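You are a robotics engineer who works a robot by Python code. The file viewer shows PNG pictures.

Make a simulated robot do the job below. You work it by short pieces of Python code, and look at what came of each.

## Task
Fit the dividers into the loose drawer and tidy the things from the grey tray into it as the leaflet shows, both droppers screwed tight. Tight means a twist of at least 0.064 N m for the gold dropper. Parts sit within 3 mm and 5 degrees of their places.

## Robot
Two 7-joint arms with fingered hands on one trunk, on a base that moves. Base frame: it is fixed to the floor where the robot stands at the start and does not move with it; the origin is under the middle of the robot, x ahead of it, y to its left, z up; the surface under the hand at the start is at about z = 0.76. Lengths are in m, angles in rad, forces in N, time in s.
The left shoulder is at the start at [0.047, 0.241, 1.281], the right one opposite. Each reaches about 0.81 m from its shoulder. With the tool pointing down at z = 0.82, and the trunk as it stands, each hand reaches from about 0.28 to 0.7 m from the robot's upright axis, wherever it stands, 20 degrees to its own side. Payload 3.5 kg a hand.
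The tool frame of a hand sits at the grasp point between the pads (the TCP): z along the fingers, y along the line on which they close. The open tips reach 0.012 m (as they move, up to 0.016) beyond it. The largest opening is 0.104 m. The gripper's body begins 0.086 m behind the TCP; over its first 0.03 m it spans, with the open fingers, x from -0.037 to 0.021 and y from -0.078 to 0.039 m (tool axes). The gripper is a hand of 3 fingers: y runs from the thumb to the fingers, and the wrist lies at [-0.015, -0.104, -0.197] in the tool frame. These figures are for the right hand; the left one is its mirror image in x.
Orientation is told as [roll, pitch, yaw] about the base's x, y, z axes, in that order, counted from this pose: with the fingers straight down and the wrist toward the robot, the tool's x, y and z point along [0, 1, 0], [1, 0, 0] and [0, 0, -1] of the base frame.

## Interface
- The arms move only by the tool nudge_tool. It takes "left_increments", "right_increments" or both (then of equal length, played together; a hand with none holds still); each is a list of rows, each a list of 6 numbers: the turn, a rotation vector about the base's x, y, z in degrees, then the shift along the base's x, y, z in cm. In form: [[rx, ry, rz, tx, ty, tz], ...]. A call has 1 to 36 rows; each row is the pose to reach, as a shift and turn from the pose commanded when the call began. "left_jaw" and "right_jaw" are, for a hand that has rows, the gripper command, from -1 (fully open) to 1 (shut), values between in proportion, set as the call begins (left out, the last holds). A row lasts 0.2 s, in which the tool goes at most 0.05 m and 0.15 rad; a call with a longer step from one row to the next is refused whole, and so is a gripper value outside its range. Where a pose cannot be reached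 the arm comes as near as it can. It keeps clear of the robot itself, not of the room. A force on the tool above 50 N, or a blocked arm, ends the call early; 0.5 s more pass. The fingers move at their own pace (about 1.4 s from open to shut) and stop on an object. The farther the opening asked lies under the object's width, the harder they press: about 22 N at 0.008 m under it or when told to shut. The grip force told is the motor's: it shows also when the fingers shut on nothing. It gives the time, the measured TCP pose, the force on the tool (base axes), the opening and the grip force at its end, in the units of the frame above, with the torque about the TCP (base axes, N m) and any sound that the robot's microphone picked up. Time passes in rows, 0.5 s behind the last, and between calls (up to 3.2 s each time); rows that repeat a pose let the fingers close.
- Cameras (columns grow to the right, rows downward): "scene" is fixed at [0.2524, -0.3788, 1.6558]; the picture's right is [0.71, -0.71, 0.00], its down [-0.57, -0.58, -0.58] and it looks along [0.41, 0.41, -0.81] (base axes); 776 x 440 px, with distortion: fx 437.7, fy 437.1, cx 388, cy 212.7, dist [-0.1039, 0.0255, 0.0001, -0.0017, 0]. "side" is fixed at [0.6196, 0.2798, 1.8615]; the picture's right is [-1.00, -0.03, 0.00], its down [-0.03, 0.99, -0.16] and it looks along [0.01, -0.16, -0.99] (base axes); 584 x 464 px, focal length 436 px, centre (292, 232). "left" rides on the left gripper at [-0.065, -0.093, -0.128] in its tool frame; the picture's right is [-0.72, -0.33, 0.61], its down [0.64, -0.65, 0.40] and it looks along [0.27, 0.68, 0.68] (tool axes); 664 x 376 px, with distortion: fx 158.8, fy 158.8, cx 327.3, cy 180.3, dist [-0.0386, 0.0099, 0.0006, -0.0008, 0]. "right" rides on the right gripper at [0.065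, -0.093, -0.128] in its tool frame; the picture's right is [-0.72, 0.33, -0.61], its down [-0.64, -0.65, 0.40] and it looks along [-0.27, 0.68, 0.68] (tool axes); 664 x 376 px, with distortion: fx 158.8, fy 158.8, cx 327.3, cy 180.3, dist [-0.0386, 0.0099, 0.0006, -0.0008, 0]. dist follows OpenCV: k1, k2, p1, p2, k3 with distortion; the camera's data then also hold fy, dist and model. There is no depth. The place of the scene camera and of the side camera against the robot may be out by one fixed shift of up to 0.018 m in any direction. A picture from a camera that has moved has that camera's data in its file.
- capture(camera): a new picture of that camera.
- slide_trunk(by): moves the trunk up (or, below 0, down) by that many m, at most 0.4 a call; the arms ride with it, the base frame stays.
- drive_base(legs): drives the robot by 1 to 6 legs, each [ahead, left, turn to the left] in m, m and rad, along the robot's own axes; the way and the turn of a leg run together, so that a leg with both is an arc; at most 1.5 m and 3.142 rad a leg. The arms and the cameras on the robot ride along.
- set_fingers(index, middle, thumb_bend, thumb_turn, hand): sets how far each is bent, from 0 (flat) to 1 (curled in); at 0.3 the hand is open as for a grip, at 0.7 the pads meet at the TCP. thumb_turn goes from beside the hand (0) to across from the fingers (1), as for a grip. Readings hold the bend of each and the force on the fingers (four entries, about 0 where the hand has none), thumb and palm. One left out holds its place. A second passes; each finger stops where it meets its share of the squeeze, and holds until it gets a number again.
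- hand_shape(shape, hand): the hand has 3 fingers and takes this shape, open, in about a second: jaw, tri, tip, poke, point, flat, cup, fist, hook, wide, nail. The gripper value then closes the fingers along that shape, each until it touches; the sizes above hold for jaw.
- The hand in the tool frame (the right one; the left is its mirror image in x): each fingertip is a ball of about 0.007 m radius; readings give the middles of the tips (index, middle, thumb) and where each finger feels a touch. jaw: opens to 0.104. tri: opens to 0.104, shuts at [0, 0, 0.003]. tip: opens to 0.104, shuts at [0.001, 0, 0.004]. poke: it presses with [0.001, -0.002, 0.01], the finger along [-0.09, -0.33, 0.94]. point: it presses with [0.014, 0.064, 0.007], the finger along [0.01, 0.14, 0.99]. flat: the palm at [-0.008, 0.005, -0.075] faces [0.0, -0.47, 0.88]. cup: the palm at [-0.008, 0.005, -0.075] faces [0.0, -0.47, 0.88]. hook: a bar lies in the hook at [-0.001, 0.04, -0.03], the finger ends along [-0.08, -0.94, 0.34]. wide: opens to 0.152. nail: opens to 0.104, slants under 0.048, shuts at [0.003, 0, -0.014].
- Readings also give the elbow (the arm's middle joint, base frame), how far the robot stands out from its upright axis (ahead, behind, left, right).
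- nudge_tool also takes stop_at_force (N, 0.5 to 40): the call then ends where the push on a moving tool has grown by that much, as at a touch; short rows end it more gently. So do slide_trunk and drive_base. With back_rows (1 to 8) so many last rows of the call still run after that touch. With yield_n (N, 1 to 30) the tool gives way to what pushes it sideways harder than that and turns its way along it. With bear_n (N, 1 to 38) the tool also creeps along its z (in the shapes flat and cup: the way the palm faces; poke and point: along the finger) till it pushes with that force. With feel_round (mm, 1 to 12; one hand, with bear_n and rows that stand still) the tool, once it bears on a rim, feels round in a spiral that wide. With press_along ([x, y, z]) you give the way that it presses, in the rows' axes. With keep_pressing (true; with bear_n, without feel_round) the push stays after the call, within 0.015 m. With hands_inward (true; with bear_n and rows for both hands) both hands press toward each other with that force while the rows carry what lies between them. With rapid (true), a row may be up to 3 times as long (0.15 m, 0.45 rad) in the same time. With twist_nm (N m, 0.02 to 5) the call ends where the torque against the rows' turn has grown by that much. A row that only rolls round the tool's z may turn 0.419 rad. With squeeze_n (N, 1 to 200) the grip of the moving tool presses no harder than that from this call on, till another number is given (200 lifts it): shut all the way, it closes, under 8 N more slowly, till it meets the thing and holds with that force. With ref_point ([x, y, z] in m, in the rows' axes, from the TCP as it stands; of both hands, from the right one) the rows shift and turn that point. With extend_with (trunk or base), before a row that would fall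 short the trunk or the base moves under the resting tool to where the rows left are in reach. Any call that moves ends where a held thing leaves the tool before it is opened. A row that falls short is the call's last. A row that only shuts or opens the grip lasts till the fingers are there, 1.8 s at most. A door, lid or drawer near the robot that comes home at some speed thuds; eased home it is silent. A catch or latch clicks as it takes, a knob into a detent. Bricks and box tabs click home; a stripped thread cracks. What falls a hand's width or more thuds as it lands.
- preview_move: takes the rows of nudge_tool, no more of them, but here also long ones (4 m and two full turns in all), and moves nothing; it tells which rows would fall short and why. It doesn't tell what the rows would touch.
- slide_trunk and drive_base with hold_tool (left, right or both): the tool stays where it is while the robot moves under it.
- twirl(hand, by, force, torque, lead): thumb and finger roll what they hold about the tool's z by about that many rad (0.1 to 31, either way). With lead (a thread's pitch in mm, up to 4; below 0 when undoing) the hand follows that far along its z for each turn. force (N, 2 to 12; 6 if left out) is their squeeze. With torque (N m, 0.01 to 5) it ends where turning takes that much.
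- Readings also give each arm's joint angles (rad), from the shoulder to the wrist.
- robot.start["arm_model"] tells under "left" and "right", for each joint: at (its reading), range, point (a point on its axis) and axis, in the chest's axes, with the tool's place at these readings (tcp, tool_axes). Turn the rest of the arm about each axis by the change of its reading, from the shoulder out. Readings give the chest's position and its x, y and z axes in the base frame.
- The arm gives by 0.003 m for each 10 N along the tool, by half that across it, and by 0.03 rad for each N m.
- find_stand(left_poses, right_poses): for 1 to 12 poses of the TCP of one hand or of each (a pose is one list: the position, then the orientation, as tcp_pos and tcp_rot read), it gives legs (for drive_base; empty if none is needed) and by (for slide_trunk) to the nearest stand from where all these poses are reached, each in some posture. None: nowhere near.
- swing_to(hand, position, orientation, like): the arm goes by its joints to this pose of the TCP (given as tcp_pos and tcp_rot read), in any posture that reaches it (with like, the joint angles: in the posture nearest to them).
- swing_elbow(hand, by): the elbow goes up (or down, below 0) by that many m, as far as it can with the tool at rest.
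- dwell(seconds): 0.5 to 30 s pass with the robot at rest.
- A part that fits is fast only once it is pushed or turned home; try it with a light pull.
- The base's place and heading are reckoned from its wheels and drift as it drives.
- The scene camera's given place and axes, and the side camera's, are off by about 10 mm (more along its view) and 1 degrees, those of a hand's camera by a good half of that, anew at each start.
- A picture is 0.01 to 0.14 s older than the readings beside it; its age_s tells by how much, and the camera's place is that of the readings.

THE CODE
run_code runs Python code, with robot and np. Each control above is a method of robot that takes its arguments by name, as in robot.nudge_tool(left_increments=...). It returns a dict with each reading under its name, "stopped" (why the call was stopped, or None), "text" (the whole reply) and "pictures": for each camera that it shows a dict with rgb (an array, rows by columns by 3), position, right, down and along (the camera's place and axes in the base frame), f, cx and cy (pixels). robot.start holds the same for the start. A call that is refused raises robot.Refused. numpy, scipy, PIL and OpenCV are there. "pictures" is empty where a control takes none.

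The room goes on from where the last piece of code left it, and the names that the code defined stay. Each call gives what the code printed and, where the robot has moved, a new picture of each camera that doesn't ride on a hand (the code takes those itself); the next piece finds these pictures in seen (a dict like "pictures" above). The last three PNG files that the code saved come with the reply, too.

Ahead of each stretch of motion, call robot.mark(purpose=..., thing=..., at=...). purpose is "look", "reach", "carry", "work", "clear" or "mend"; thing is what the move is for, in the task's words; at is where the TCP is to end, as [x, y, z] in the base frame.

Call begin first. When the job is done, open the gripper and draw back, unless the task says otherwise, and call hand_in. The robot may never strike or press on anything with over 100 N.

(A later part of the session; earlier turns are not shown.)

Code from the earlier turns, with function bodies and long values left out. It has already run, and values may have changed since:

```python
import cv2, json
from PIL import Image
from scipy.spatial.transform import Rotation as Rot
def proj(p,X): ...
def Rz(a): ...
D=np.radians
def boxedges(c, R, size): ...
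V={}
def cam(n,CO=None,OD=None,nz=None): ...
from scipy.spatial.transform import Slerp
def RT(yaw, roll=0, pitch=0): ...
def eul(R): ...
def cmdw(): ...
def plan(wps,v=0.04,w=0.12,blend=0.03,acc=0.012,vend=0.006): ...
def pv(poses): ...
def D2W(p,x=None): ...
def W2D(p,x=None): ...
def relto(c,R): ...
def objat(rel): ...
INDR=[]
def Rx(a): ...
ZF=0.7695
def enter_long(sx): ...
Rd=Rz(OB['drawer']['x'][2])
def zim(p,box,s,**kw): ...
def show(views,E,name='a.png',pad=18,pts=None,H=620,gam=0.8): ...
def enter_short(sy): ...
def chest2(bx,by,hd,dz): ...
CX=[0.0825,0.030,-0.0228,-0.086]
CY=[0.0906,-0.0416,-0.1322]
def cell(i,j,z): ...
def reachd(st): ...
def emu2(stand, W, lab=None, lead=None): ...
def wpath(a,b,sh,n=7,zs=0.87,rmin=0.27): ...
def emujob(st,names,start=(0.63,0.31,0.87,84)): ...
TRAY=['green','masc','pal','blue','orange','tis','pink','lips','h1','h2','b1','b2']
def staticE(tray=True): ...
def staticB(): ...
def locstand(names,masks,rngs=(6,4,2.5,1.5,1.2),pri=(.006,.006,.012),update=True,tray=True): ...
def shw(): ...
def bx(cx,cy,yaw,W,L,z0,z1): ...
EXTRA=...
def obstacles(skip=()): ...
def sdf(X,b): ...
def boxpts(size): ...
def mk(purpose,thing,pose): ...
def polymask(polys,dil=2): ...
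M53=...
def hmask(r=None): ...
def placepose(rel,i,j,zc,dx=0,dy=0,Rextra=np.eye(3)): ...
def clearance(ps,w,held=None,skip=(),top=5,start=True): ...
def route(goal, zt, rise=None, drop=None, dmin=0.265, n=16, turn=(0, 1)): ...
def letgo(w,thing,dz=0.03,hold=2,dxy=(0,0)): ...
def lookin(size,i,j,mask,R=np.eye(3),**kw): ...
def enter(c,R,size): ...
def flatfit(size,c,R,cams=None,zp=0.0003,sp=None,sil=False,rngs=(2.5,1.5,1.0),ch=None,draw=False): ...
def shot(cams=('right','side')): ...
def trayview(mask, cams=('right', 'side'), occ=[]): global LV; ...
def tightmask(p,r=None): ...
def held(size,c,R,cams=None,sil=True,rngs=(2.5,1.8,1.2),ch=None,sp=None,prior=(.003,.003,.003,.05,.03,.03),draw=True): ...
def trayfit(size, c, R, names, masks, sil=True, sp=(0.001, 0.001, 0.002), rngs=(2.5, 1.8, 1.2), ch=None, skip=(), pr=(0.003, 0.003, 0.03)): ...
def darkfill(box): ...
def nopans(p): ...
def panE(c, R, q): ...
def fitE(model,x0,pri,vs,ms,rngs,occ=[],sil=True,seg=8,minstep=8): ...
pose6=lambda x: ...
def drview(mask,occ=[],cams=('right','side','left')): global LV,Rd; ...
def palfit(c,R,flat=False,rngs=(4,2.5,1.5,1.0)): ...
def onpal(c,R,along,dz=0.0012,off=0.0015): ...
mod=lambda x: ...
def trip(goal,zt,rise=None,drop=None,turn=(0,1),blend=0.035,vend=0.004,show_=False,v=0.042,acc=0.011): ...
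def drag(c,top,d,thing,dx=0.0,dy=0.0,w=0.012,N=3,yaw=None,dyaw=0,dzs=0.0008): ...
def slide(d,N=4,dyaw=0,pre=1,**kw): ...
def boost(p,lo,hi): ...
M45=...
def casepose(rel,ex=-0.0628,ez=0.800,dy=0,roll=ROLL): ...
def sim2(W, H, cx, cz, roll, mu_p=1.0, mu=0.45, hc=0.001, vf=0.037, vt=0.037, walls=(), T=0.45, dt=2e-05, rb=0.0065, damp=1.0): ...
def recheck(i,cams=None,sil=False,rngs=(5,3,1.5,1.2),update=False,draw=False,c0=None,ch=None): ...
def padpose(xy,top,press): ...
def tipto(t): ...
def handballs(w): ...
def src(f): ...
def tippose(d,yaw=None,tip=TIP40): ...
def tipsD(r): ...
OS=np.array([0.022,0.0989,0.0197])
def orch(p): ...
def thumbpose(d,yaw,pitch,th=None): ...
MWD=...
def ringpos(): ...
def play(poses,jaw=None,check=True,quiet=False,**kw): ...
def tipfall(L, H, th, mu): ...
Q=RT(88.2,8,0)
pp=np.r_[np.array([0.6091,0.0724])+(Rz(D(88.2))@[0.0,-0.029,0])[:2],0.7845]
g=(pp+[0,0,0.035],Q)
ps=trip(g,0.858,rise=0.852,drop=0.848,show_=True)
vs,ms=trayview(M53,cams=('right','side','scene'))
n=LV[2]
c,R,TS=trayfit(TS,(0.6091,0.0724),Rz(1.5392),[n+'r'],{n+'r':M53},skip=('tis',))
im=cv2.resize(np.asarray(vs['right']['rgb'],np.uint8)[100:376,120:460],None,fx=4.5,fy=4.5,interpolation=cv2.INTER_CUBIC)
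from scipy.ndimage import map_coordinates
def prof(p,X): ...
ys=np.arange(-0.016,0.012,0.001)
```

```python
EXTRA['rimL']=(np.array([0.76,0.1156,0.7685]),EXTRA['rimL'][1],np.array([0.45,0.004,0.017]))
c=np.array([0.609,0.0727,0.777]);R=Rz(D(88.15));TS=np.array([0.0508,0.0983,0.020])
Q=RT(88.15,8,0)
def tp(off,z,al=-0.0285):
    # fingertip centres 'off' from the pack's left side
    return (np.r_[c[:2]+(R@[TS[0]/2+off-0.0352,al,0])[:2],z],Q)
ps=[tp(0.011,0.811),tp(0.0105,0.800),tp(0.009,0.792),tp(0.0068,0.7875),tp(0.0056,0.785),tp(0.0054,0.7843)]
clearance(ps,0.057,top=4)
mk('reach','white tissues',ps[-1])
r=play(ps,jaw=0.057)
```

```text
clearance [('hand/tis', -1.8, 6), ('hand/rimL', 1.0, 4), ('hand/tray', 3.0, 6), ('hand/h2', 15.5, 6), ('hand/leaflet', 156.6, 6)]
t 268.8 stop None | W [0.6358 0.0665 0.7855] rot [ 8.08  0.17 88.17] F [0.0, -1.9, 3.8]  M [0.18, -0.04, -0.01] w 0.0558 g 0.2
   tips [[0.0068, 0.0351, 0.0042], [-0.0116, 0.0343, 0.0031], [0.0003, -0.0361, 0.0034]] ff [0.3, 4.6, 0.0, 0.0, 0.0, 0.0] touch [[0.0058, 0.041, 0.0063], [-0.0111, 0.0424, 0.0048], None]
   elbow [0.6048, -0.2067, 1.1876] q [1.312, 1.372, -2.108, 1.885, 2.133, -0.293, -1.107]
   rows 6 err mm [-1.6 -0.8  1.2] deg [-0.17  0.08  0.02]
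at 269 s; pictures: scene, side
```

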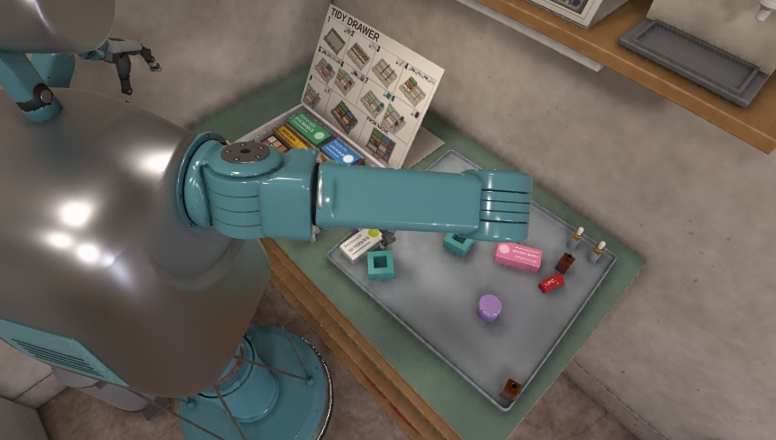

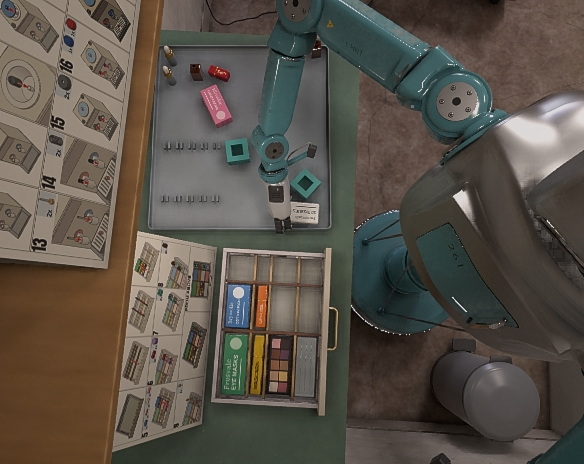

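```python
g=cmdw()
r=play([g]*3,jaw=0.0,squeeze_n=10)
vs,ms=trayview(M45,cams=('right','side'));n=LV[2]
c,R,_=trayfit(TS,c+[0,-0.006,0],R,[n+'r',n+'side'],{n+'r':M45,n+'side':tightmask(vs['side'])},skip=('tis',),sp=(.0005,.0005,.0005),rngs=(5,3,2,1.2),pr=(.003,.004,.06))
show(vs,boxedges(c,R,TS))
```

```text
t 270.2 stop None | W [0.6376 0.0677 0.7832] rot [ 8.14  0.46 88.28] F [-0.2, 0.2, 0.1] [0.02, -0.44, 1.36] M [-0.02, 0.03, -0.01] w 0.0473 g 10.0
   tips [[0.0066, 0.0315, 0.0038], [-0.0108, 0.0302, 0.0036], [-0.0005, -0.0317, 0.0028]] ff [5.8, 3.9, 0.1, 0.0, 9.8, 0.1] touch [[0.0059, 0.0267, 0.0036], [-0.0118, 0.0252, 0.004], [0.0005, -0.0263, 0.0028]]
   elbow [0.6038, -0.2081, 1.1878] q [1.314, 1.367, -2.114, 1.883, 2.126, -0.293, -1.096]
   rows 3 err mm [ 0.2  0.4 -1.1] deg [-0.45  0.15  0.13]
odo [0.55 1.17 1.12] sd [0.53 0.53 0.84] nz [-2.6  0.8 -1.2 -0.2  0.4  1.1] [(186, 0.2)]
  c [608.2  70.1 777. ] yaw 85.99 size [50.7 98.3 20.1] sd [0.3 0.4 9.3 0.4 0.5 0.4] {'v92_r': (16, 1.9), 'v92_side': (4, 1.21)}
at 270 s; pictures: scene, side, a.png
```

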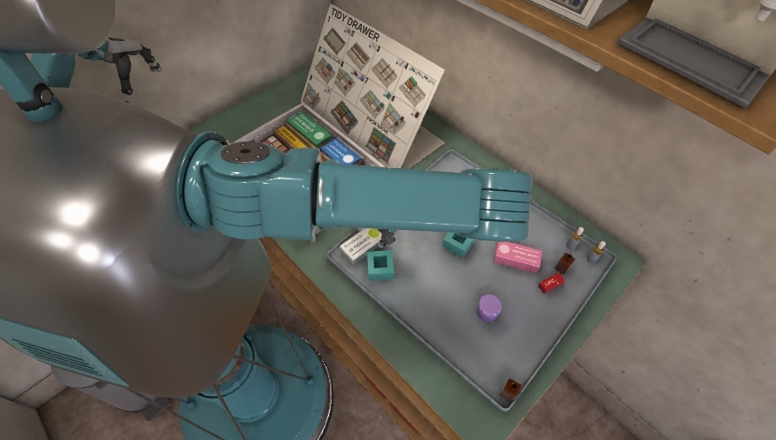

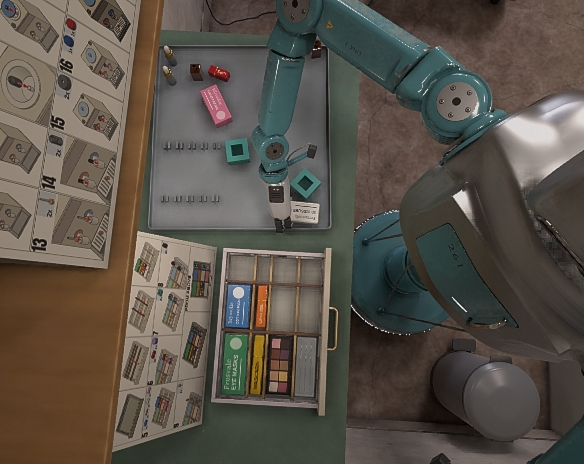

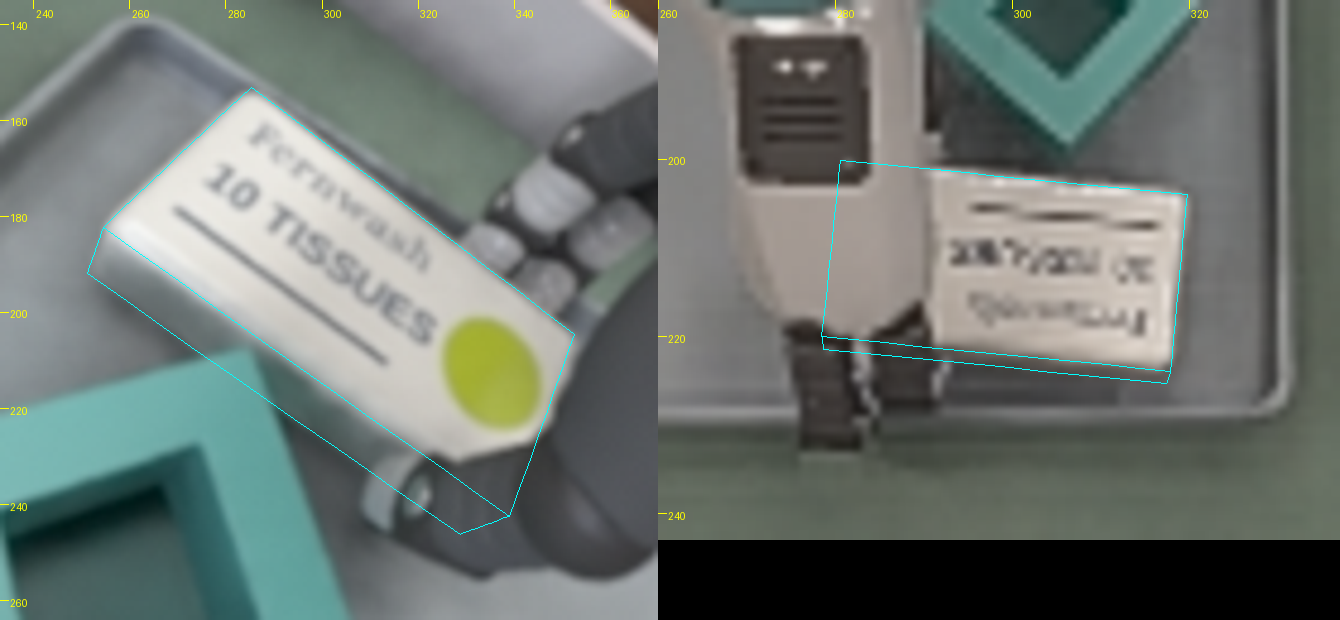

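```python
TRAY.remove('tis')
rel=relto(c,R);print(rel[0])
goal=placepose(rel,2,1,0.7942+0.031,dy=0.003,dx=0.0005,Rextra=Rx(-18))
print(goal[0],eul(goal[1]))
ps=trip(goal,0.868,rise=0.84,drop=0.862,show_=True,v=0.036,acc=0.01)
clearance(ps,0.05,held=(rel,TS),top=8)
gl=placepose(rel,2,1,0.7942,dy=0.003,dx=0.0005,Rextra=Rx(-18));print(gl[0]);clearance([goal,gl],0.05,held=(rel,TS),start=False,top=8);clearance([goal,gl],0.06,start=False)
```

```text
[0.0279 0.0018 0.0113]
[0.6407 0.2849 0.8411] [-9.9881  0.6666  0.5988]
  dmin 0.262 rows 17 xmax 0.641 every row is in reach
[[637.  67. 794.  88.]
 [637.  67. 813.  88.]
 [637.  73. 840.  86.]
 [638.  91. 851.  79.]
 [638. 109. 859.  72.]
 [638. 127. 863.  64.]
 [639. 145. 865.  57.]
 [639. 163. 867.  50.]
 [639. 181. 868.  43.]
 [639. 199. 870.  35.]
 [640. 217. 872.  28.]
 [640. 235. 873.  21.]
 [640. 253. 871.  13.]
 [640. 270. 866.   7.]
 [641. 282. 858.   2.]
 [641. 285. 845.   1.]
 [641. 285. 841.   1.]]
  clearance [('held/tray', 2.4, 1), ('hand/rimL', 4.9, 1), ('hand/tray', 5.3, 1), ('held/in1', 6.6, 17), ('held/in2', 7.4, 17), ('held/h2', 7.7, 1), ('held/rimL', 8.8, 1), ('held/in3', 9.5, 17), ('hand/leaflet', 146.1, 17)]
[0.6407 0.2849 0.8101]
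  clearance [('hand/in1', -0.3, 1), ('hand/in2', 1.4, 1), ('held/in3', 2.2, 1), ('held/in1', 4.9, 1), ('held/in2', 5.9, 1), ('held/in4', 9.3, 1), ('hand/in10', 9.9, 1), ('held/in7', 12.9, 1), ('hand/leaflet', 132.1, 1)]
  clearance [('hand/in1', 1.6, 1), ('hand/in2', 4.3, 1), ('hand/in10', 6.8, 1), ('hand/in4', 17.4, 1), ('hand/in0', 25.9, 1), ('hand/leaflet', 129.7, 1)]
at 270 s; pictures: scene, side
```

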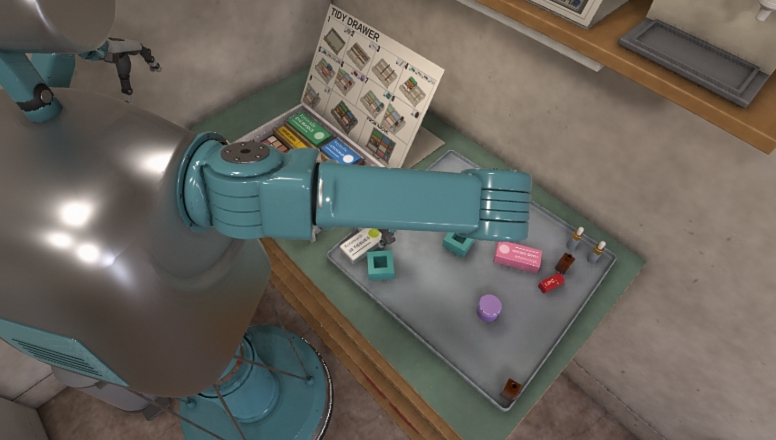

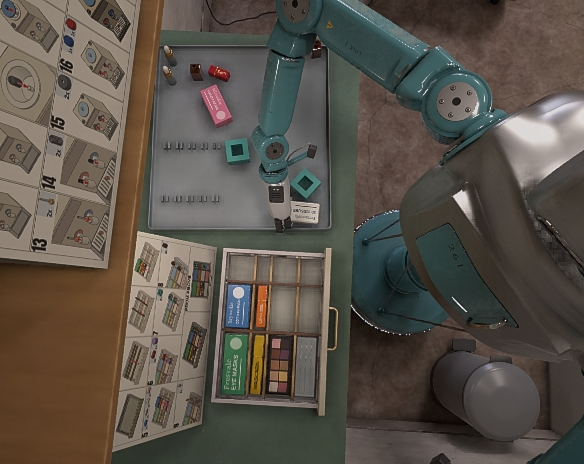

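```python
clearance(ps[2:-2],0.05,held=(rel,TS),top=4,start=False)
mk('carry','white tissues',gl)
r=play(ps)
vs,ms=drview(M45,occ=[objat(rel)+(TS,)])
c,R=held(TS,*objat(rel),sil=True,rngs=(4,2.5,1.8,1.2))
```

```text
clearance [('held/wall3', 21.8, 3), ('held/in2', 22.1, 12), ('held/in1', 22.4, 12), ('held/wall0', 22.6, 4), ('hand/leaflet', 154.6, 12)]
t 273.9 stop None | W [0.6407 0.2834 0.8397] rot [-9.68  1.26  0.22] F [-0.3, 0.0, -0.8]  M [-0.01, 0.0, 0.03] w 0.0472 g 10.7
   tips [[0.0062, 0.03, 0.004], [-0.0108, 0.0302, 0.0036], [-0.0005, -0.0317, 0.0028]] ff [5.7, 3.7, 0.1, 0.1, 9.4, 0.0] touch [[0.0056, 0.0263, 0.0038], [-0.0107, 0.0246, 0.0039], [-0.0005, -0.026, 0.0035]]
   elbow [0.6531, 0.0544, 1.1056] q [1.243, 0.417, -1.726, 1.857, 0.614, -1.822, 2.016]
   rows 17 err mm [-0.  -1.5 -1.4] deg [ 0.3   0.6  -0.39]
  drawer moved mm [0.07 0.04] deg 0.03 cam noise [ 0.8  0.1  0.2  0.1  0.8 -1.   0.5  1.2 -0.1 -0.4  0.2 -0.5]
  fit {'right': (18, 0.26), 'side': (4, 0.34), 'left': (45, 0.18)} sd mm [0.4 0.2 0.6] deg [1.02 0.94 0.51]
  in drawer: c mm [-21.7 -41.1 822.6] tilt x,y / yaw [-17.6    0.91  -0.14] [50.8 98.3 20. ]
at 274 s; pictures: scene, side, a.png
```

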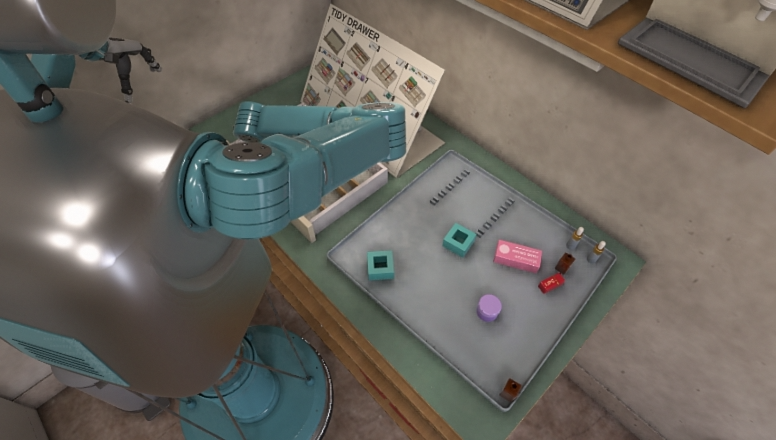

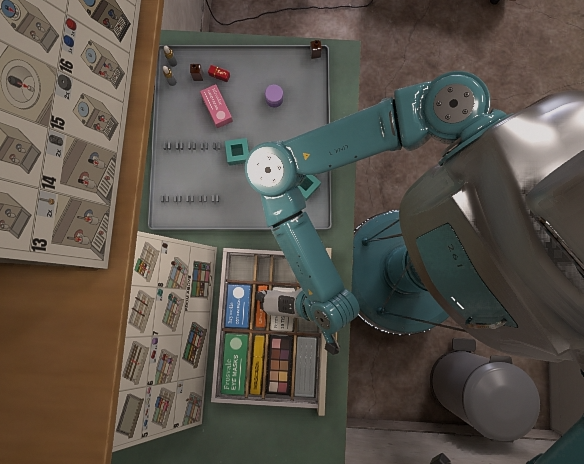

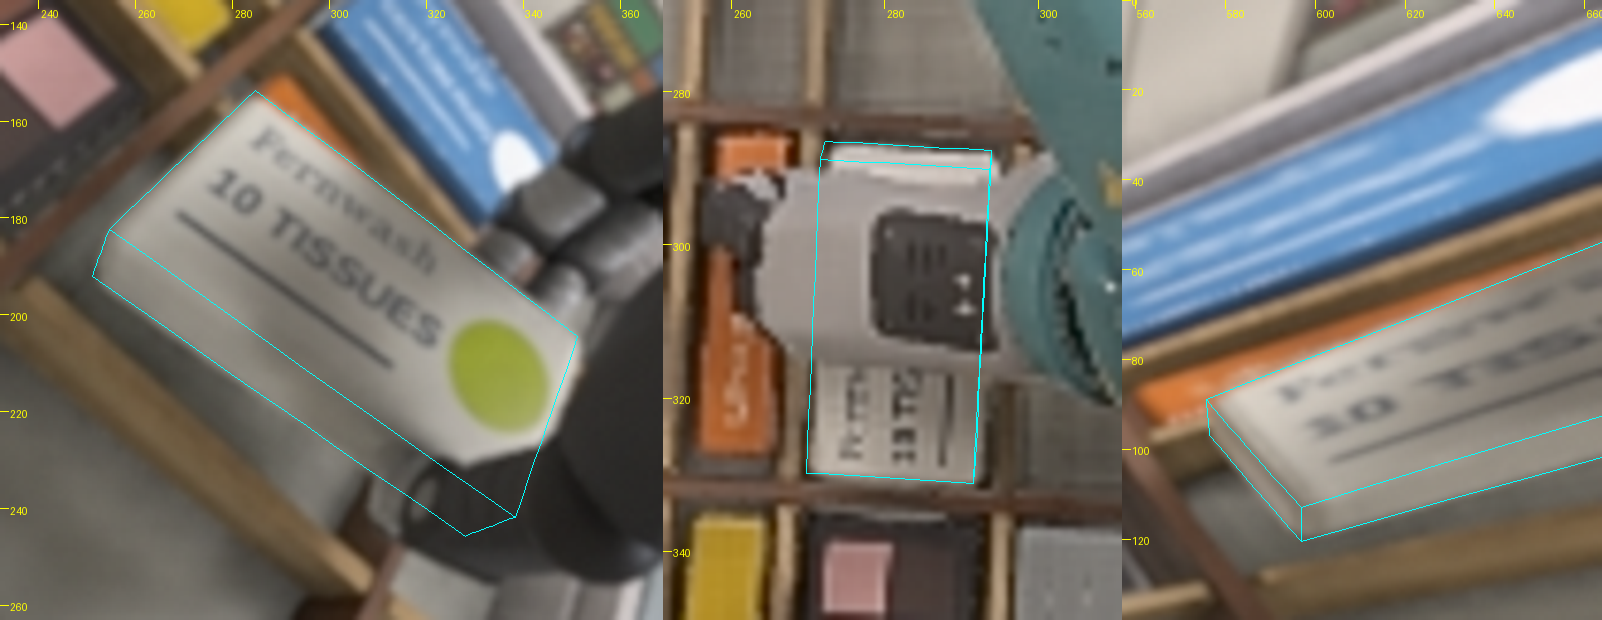

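```python
rel=relto(c,R)
gl=placepose(rel,2,1,0.7945,dy=0.0020,dx=0.0008,Rextra=Rx(-18.6));print(gl[0],eul(gl[1]))
ps=plan([gl],v=0.012,acc=0.005,vend=0.002)
clearance(ps,0.05,held=(rel,TS),top=4)
r=play(ps);print(tipsD(r))
vs,ms=drview(M45,occ=[objat(rel)+(TS,)])
c,R=held(TS,*objat(rel),sil=True,rngs=(3,1.8,1.2))
```

```text
[0.6402 0.2867 0.8134] [-11.0243  -0.2036   0.7377]
  clearance [('held/in3', 3.2, 5), ('hand/in1', 3.3, 5), ('hand/in2', 4.1, 5), ('held/in1', 4.5, 3), ('hand/leaflet', 134.3, 5)]
t 275.3 stop None | W [0.641  0.2862 0.8128] rot [-10.71   0.46   0.62] F [0.3, 0.1, -0.2]  M [-0.01, -0.05, 0.01] w 0.0472 g 10.0
   tips [[0.0062, 0.03, 0.004], [-0.0108, 0.0302, 0.0036], [-0.0005, -0.0317, 0.0028]] ff [5.7, 3.8, 0.0, 0.0, 9.3, 0.0] touch [[0.0058, 0.0265, 0.0041], [-0.0107, 0.0246, 0.0036], [0.0005, -0.0256, 0.0032]]
   elbow [0.6434, 0.0638, 1.0941] q [1.21, 0.375, -1.775, 1.77, 0.574, -1.775, 2.021]
   rows 5 err mm [ 0.8 -0.5 -0.6] deg [ 0.3   0.67 -0.12]
[[  6.9 -56.4 807.5]
 [  7.8 -73.  811. ]
 [-54.5 -65.  810.4]]
  drawer moved mm [-0.01  0.03] deg -0.0 cam noise [-0.3  0.  -0.1 -0.  -0.2  0.3  0.6  1.2  0.  -0.4  0.2 -0.5]
  fit {'right': (12, 0.07), 'side': (3, 0.36), 'left': (21, 0.09)} sd mm [0.8 0.2 1.2] deg [1.17 1.56 0.69]
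  in drawer: c mm [-22.9 -40.7 797.3] tilt x,y / yaw [-17.85   0.12   0.82] [50.8 98.3 20. ]
at 275 s; pictures: scene, side, a.png
```

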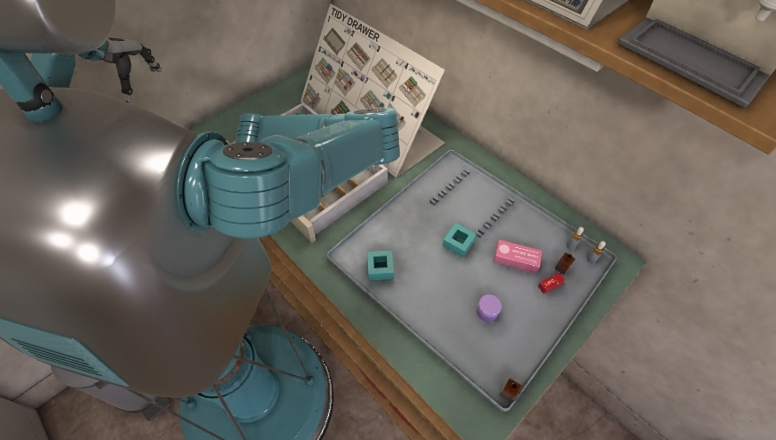

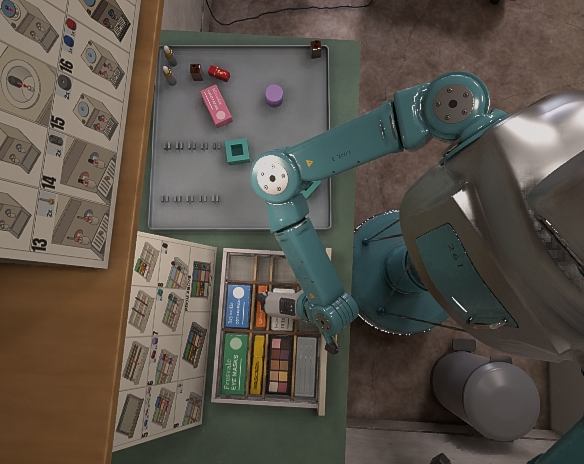

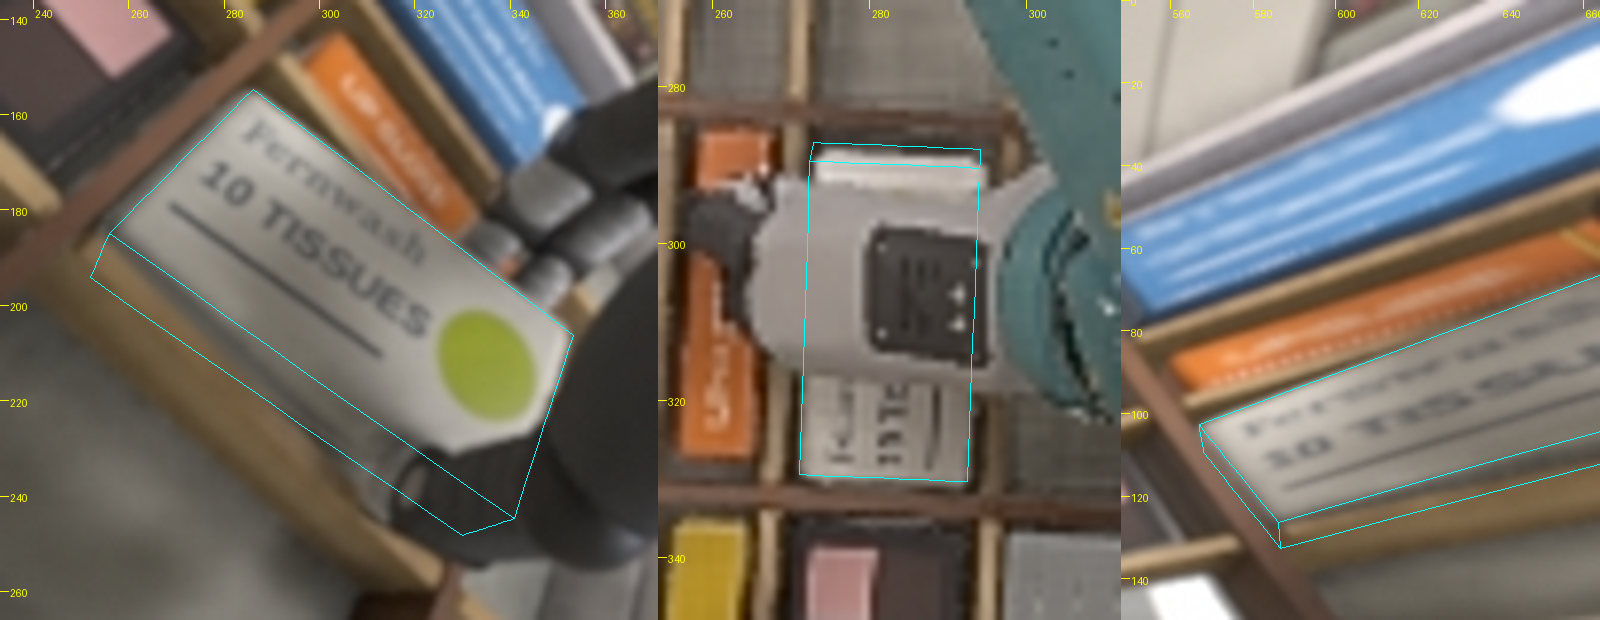

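```python
p,Q=cmdw();g=(p+Rd@[0.0008,0,-0.0018],Rd@Rx(-1.1)@Rd.T@Q)
r=play([g]);print(tipsD(r))
r=letgo(0.060,'white tissues',dz=0.032)
c=D2W(np.array([CX[2],CY[1],ZF+TS[2]/2]))
vs,ms=drview(M53,occ=[(c,Rd,TS)])
c,R=flatfit(TS,c,Rd,rngs=(4,2.5,1.5,1.0),draw=True,sil=True)
```

```text
t 275.9 stop None | W [0.6406 0.2853 0.8109] rot [-11.97   0.52   0.62] F [0.9, 0.2, -0.1]  M [0.0, 0.03, -0.01] w 0.0468 g 10.0
   tips [[0.0062, 0.03, 0.004], [-0.0108, 0.0302, 0.0036], [-0.0005, -0.0317, 0.0028]] ff [5.8, 3.6, 0.1, 0.0, 9.4, 0.0] touch [[0.0062, 0.0261, 0.0041], [-0.0111, 0.0243, 0.0042], [-0.0004, -0.0253, 0.0022]]
   elbow [0.6437, 0.0667, 1.0936] q [1.208, 0.365, -1.777, 1.752, 0.581, -1.782, 2.011]
   rows 1 err mm [-0.4 -1.4 -0.7] deg [ 0.14  0.68 -0.12]
[[  6.6 -57.5 805.4]
 [  7.4 -74.  809.3]
 [-54.8 -66.  808.6]]
t 278.2 stop None | W [0.6407 0.2854 0.8425] rot [-11.97   0.52   0.62] F [0.4, -0.6, -0.3]  M [-0.03, -0.01, 0.02] w 0.0584 g 0.1
   tips [[0.0055, 0.0368, 0.0041], [-0.0107, 0.0362, 0.004], [0.0001, -0.038, 0.003]] ff [0.0, 0.0, 0.0, 0.0, 0.1, 0.0] touch [None, None, None]
   elbow [0.6492, 0.0608, 1.1045] q [1.248, 0.387, -1.731, 1.829, 0.621, -1.852, 1.995]
   rows 5 err mm [-0.3 -1.3 -1.1] deg [ 0.14  0.68 -0.12]
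  drawer moved mm [ 0.01 -0.02] deg -0.0 cam noise [ 0.  -0.1  0.   0.1  0.1 -0.1  0.5  1.1 -0.1 -0.4  0.2 -0.5]
  fit {'right': (12, 0.11), 'side': (2, 1.19), 'left': (17, 0.07)} sd mm [0.3 0.3 0.3] deg [0.06 0.06 0.36]
  in drawer: c mm [-22.5 -42.5 779.5] tilt x,y / yaw [0.   0.   0.03] [50.8 98.3 20. ]
at 278 s; pictures: scene, side, a.png
```

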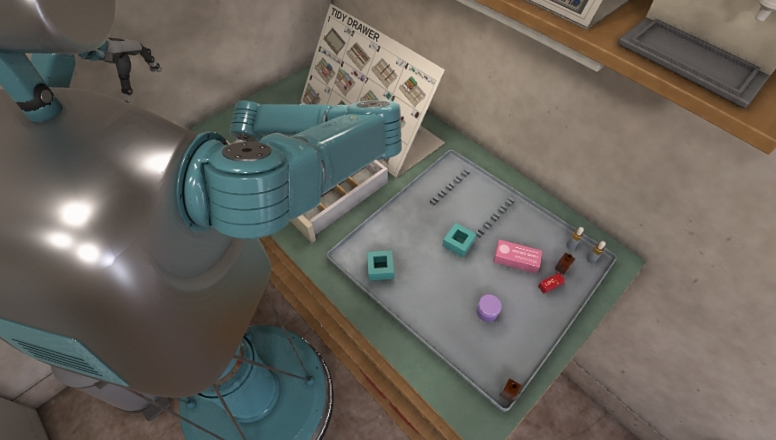

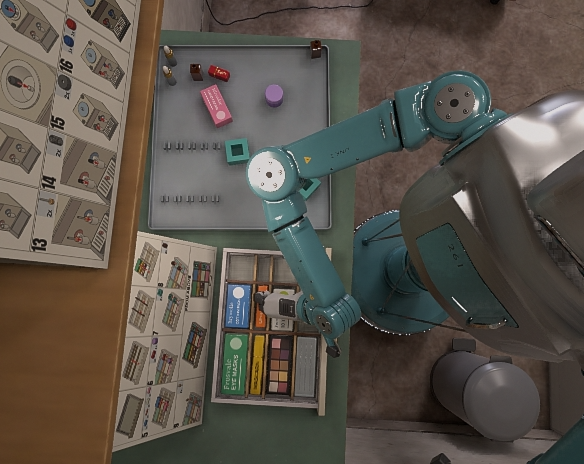

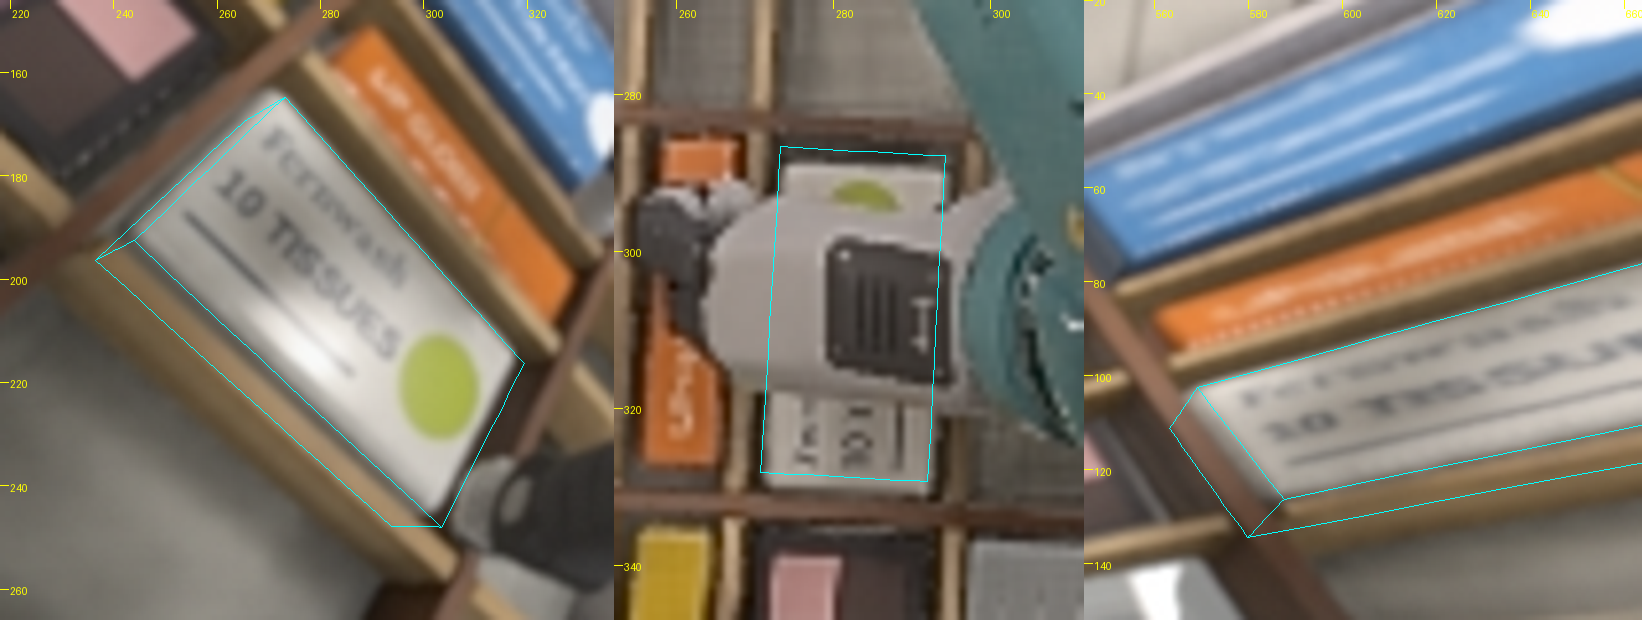

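```python
c0=D2W(np.array([CX[2],-0.0378,ZF+TS[2]/2]))
c,R=flatfit(TS,c0,Rd,rngs=(1.5,1.0),draw=True,sil=True)
p=vs['side']
for nm,xc,zt in[('tis',-0.0228,0.788),('orange',0.030,0.789)]:
    yy=np.arange(-0.108,0.024,0.001)
    P_=np.mean([prof(p,np.array([D2W(np.array([xc+dx,y,zt])) for y in yy])) for dx in ((-0.021,-0.018,0.02) if nm=='tis' else (-0.006,-0.003,0))],0)
    L=P_.mean(1) if nm=='tis' else P_[:,0]
    print(nm,'right',list(zip((yy[:28]*1000).round().astype(int).tolist(),L[:28].round().astype(int).tolist())))
    print(nm,'left',list(zip((yy[-26:]*1000).round().astype(int).tolist(),L[-26:].round().astype(int).tolist())))
```

```text
fit {'right': (13, 0.18), 'side': (3, 0.57), 'left': (17, 0.07)} sd mm [0.3 0.4 0.3] deg [0.06 0.06 0.37]
  in drawer: c mm [-22.5 -37.8 779.5] tilt x,y / yaw [-0.   -0.    0.03] [50.8 98.3 20. ]
tis right [(-108, 92), (-107, 87), (-106, 83), (-105, 80), (-104, 77), (-103, 73), (-102, 67), (-101, 60), (-100, 59), (-99, 58), (-98, 56), (-97, 49), (-96, 43), (-95, 42), (-94, 42), (-93, 43), (-92, 44), (-91, 48), (-90, 64), (-89, 81), (-88, 110), (-87, 140), (-86, 157), (-85, 152), (-84, 146), (-83, 143), (-82, 141), (-81, 141)]
tis left [(-2, 125), (-1, 126), (0, 127), (1, 127), (2, 127), (3, 128), (4, 129), (5, 131), (6, 133), (7, 124), (8, 114), (9, 93), (10, 64), (11, 43), (12, 46), (13, 50), (14, 54), (15, 58), (16, 59), (17, 58), (18, 55), (19, 45), (20, 36), (21, 31), (22, 26), (23, 25)]
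orange right [(-108, 94), (-107, 92), (-106, 92), (-105, 93), (-104, 93), (-103, 90), (-102, 88), (-101, 88), (-100, 88), (-99, 87), (-98, 82), (-97, 78), (-96, 87), (-95, 97), (-94, 117), (-93, 149), (-92, 178), (-91, 179), (-90, 179), (-89, 179), (-88, 179), (-87, 178), (-86, 176), (-85, 175), (-84, 172), (-83, 168), (-82, 161), (-81, 145)]
orange left [(-2, 163), (-1, 163), (0, 164), (1, 163), (2, 157), (3, 149), (4, 122), (5, 95), (6, 83), (7, 76), (8, 71), (9, 69), (10, 68), (11, 66), (12, 64), (13, 75), (14, 91), (15, 101), (16, 100), (17, 98), (18, 85), (19, 71), (20, 65), (21, 61), (22, 69), (23, 92)]
at 278 s; pictures: a.png
```

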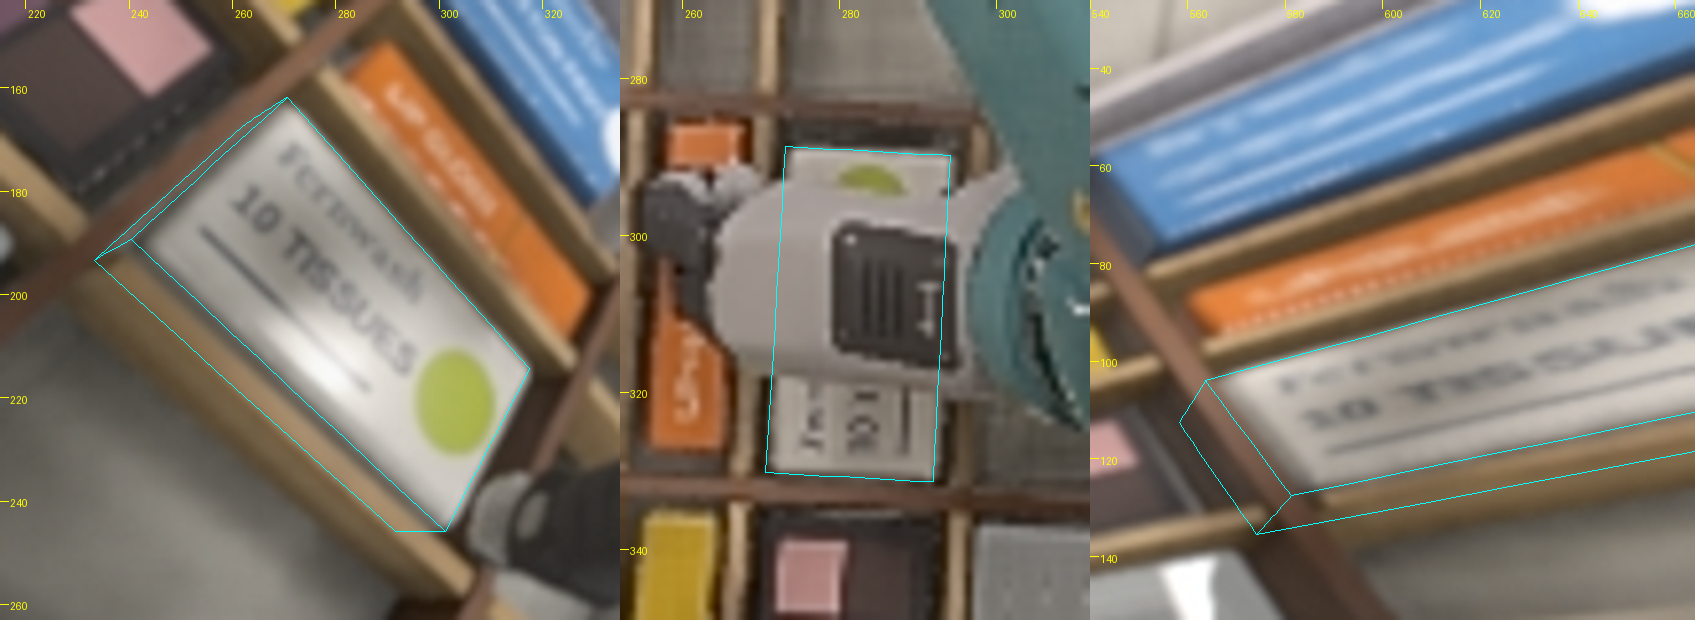

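```python
def rect(p,x0,x1,y0,y1,z,s=6,grid=True):
    # top view of the plane z (drawer frame): up = +x, left = +y
    xs=np.arange(x1,x0,-0.001/s);ys=np.arange(y1,y0,-0.001/s);X,Y=np.meshgrid(xs,ys,indexing='ij')
    o=D2W(np.array([0,0,z]));W=o+np.c_[X.ravel(),Y.ravel(),0*X.ravel()]@Rd.T;uv=proj(p,W).astype(np.float32).reshape(X.shape+(2,))
    im=cv2.remap(np.asarray(p['rgb'],np.uint8),uv[...,0],uv[...,1],cv2.INTER_CUBIC)
    if grid:
        for y in np.arange(np.ceil(y0*200)/200,y1,0.005):
            u=int((y1-y)*1000*s);cv2.line(im,(u,0),(u,14 if round(y*1000)%10==0 else 7),(255,255,0),1)
            if round(y*1000)%10==0: cv2.putText(im,str(int(round(y*1000))),(u-12,27),0,0.4,(255,255,0),1)
        for x in np.arange(np.ceil(x0*200)/200,x1,0.005):
            v=int((x1-x)*1000*s);cv2.line(im,(0,v),(14 if round(x*1000)%10==0 else 7,v),(255,255,0),1)
            if round(x*1000)%10==0: cv2.putText(im,str(int(round(x*1000))),(16,v+4),0,0.4,(255,255,0),1)
    return im
print(LV[2])
rows=[rect(cam(k),0.008,0.052,-0.11,0.028,0.7892,s=10) for k in('v90_r','v93_r',LV[2]+'r','v91_side',LV[2]+'l')]
Image.fromarray(np.vstack(rows)).save('a.png')
```

```text
v95_
at 278 s; pictures: none, as the robot has not moved
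```

```python
import os
print(os.getcwd(),np.vstack(rows).shape)
rows=[rect(cam(k),0.010,0.050,-0.11,0.028,0.7892,s=8) for k in('v90_r','v93_r',LV[2]+'r','v91_side',LV[2]+'l')]
Image.fromarray(np.vstack(rows)).save('c.png')
```

```text
/workdir/runs/start0 (2200, 1380, 3)
at 278 s; pictures: c.png
```

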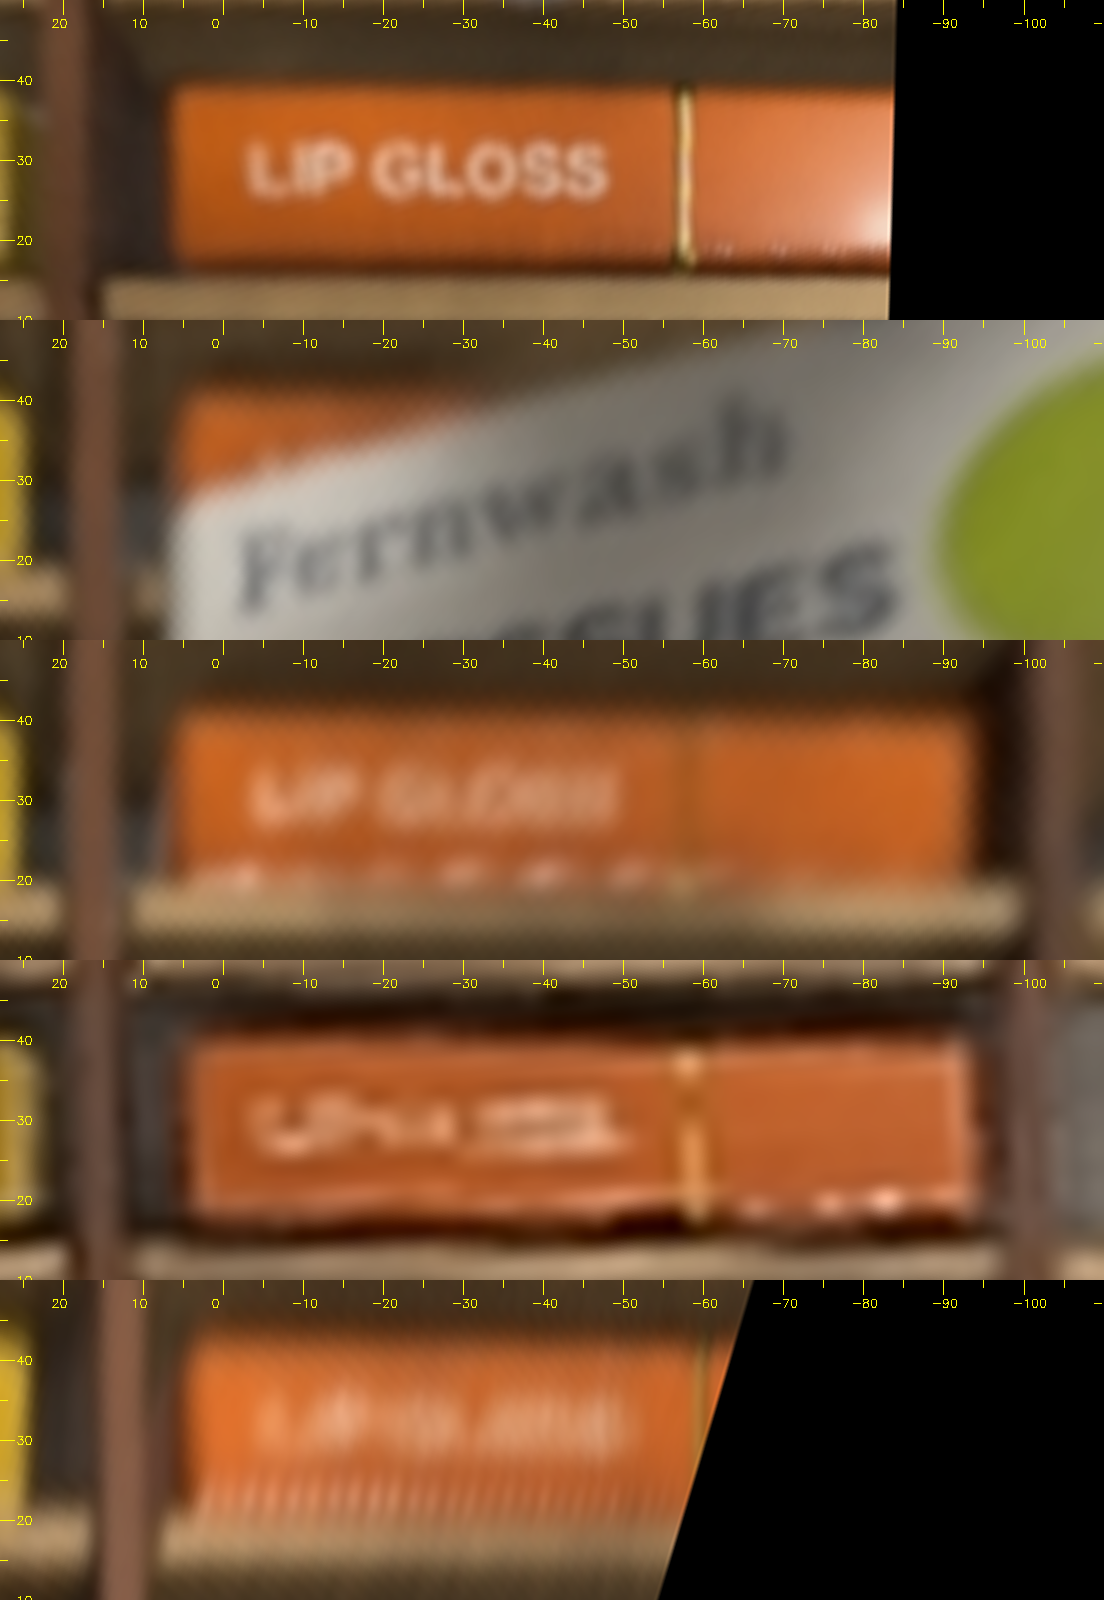

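```python
INDR[10]=(np.array([0.0296,-0.0438,0.7795]),np.eye(3),OS)
enter(D2W(np.array([-0.0228,-0.0382,0.7795])),Rd,TS)
gh=thumbpose([-0.0228,-0.039,0.7895+0.007+0.018],70,-9)
gl=thumbpose([-0.0228,-0.039,0.7895+0.006],70,-9)
print('fingers',(W2D(gl[0]+gl[1]@[0.006,0.083,-0.013])*1000).round(1),(W2D(gl[0]+gl[1]@[-0.011,0.083,-0.013])*1000).round(1))
p,Q=cmdw();mid=(0.3*p+0.7*gh[0],Slerp([0,1],Rot.from_matrix([Q,gh[1]]))(0.8).as_matrix());mid[0][2]=0.838
ps=plan([mid,gh],v=0.04,w=0.135,acc=0.012,vend=0.006,blend=0.02);print(len(ps),pv(ps))
for k,(pp_,QQ) in enumerate(ps):
    w=min(0.152,0.06+0.2*(k+2)*0.074);yt=w/2+0.007;zt=np.interp(w,[0.06,0.104,0.152],[0.004,0.003,-0.014])
    print(k,round(w,3),'thumb',(W2D(pp_+QQ@[0,-yt,zt])*1000).round(0),'mid',(W2D(pp_+QQ@[-0.011,yt,zt])*1000).round(0))
```

```text
fingers [ 23.7 119.1 819.9] [ 39.8 113.7 819.9]
13 every row is in reach
0 0.09 thumb [-74. -64. 840.] mid [ 30. -67. 842.]
1 0.104 thumb [-79. -63. 840.] mid [ 40. -57. 842.]
2 0.119 thumb [-83. -63. 844.] mid [ 48. -40. 847.]
3 0.134 thumb [-86. -63. 848.] mid [ 56. -20. 852.]
4 0.149 thumb [-87. -66. 851.] mid [ 62.   2. 857.]
5 0.152 thumb [-81. -66. 851.] mid [ 61.  20. 859.]
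6 0.152 thumb [-72. -66. 849.] mid [ 58.  37. 859.]
7 0.152 thumb [-63. -64. 846.] mid [ 55.  53. 860.]
8 0.152 thumb [-53. -62. 844.] mid [ 50.  68. 861.]
9 0.152 thumb [-41. -54. 833.] mid [ 46.  87. 854.]
10 0.152 thumb [-31. -45. 823.] mid [ 43. 102. 846.]
11 0.152 thumb [-25. -40. 816.] mid [ 40. 111. 841.]
12 0.152 thumb [-23. -38. 814.] mid [ 40. 114. 840.]
at 278 s; pictures: scene, side
```

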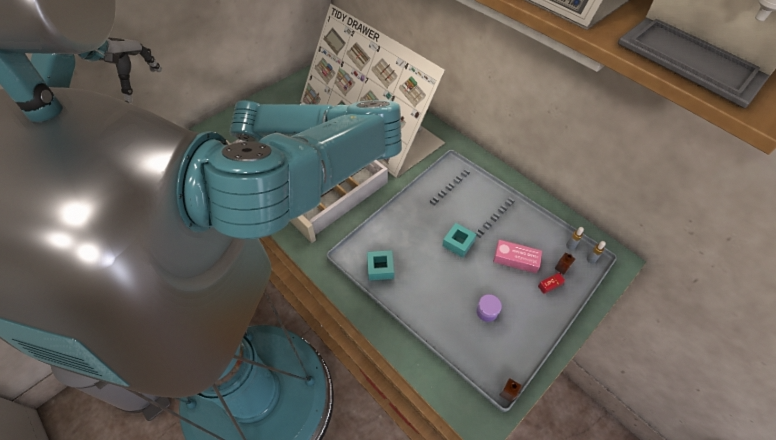

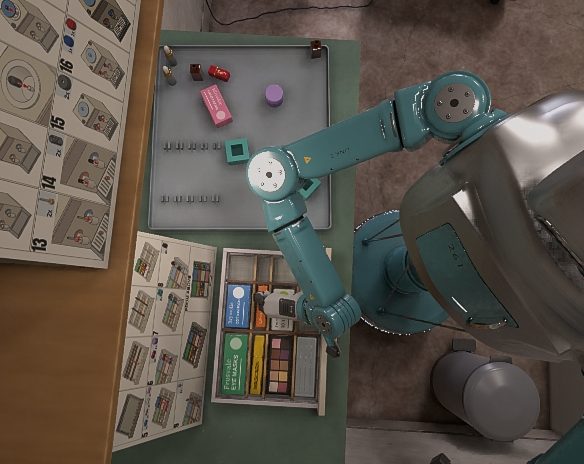

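```python
gh=thumbpose([-0.0228,-0.039,0.7895+0.007+0.0035],70,-9)
g1=(gh[0]+[0,0,0.018],gh[1])
ps=plan([mid,g1,gh],v=0.04,w=0.135,acc=0.012,vend=0.004,blend=0.02);print(len(ps))
mk('mend','white tissues',gh)
r=play(ps,jaw=0.152);print(tipsD(r))
vs,ms=drview(MWD)
rows=[rect(cam(k),-0.055,0.010,-0.11,0.028,0.7895,s=7) for k in('v95_r',LV[2]+'r','v95_side')]
Image.fromarray(np.vstack(rows)).save('c.png')
```

```text
13
t 281.3 stop None | W [0.6699 0.3891 0.7979] rot [ 0.06 -8.37 70.  ] F [0.1, -0.8, -0.7]  M [-0.01, -0.03, -0.01] w 0.1521 g 0.1
   tips [[0.0058, 0.0825, -0.015], [-0.0114, 0.0831, -0.0137], [-0.0001, -0.0833, -0.0153]] ff [0.0, 0.0, 0.0, 0.0, 0.0, 0.1] touch [None, None, None]
   elbow [0.6669, 0.0233, 1.1255] q [1.332, 0.525, -1.958, 1.597, 0.297, -0.522, 1.274]
   rows 13 err mm [-0.4 -0.8 -0.6] deg [-0.58  0.27  0.01]
[[ 23.4 117.8 824.7]
 [ 39.9 113.1 823.5]
 [-23.3 -39.6 800.9]]
  drawer moved mm [-0.03 -0.1 ] deg -0.01 cam noise [ 1.5  0.6  0.2 -0.4  0.8  0.6  0.3  1.2  0.  -0.4  0.1 -0.5]
at 281 s; pictures: scene, side, c.png
```

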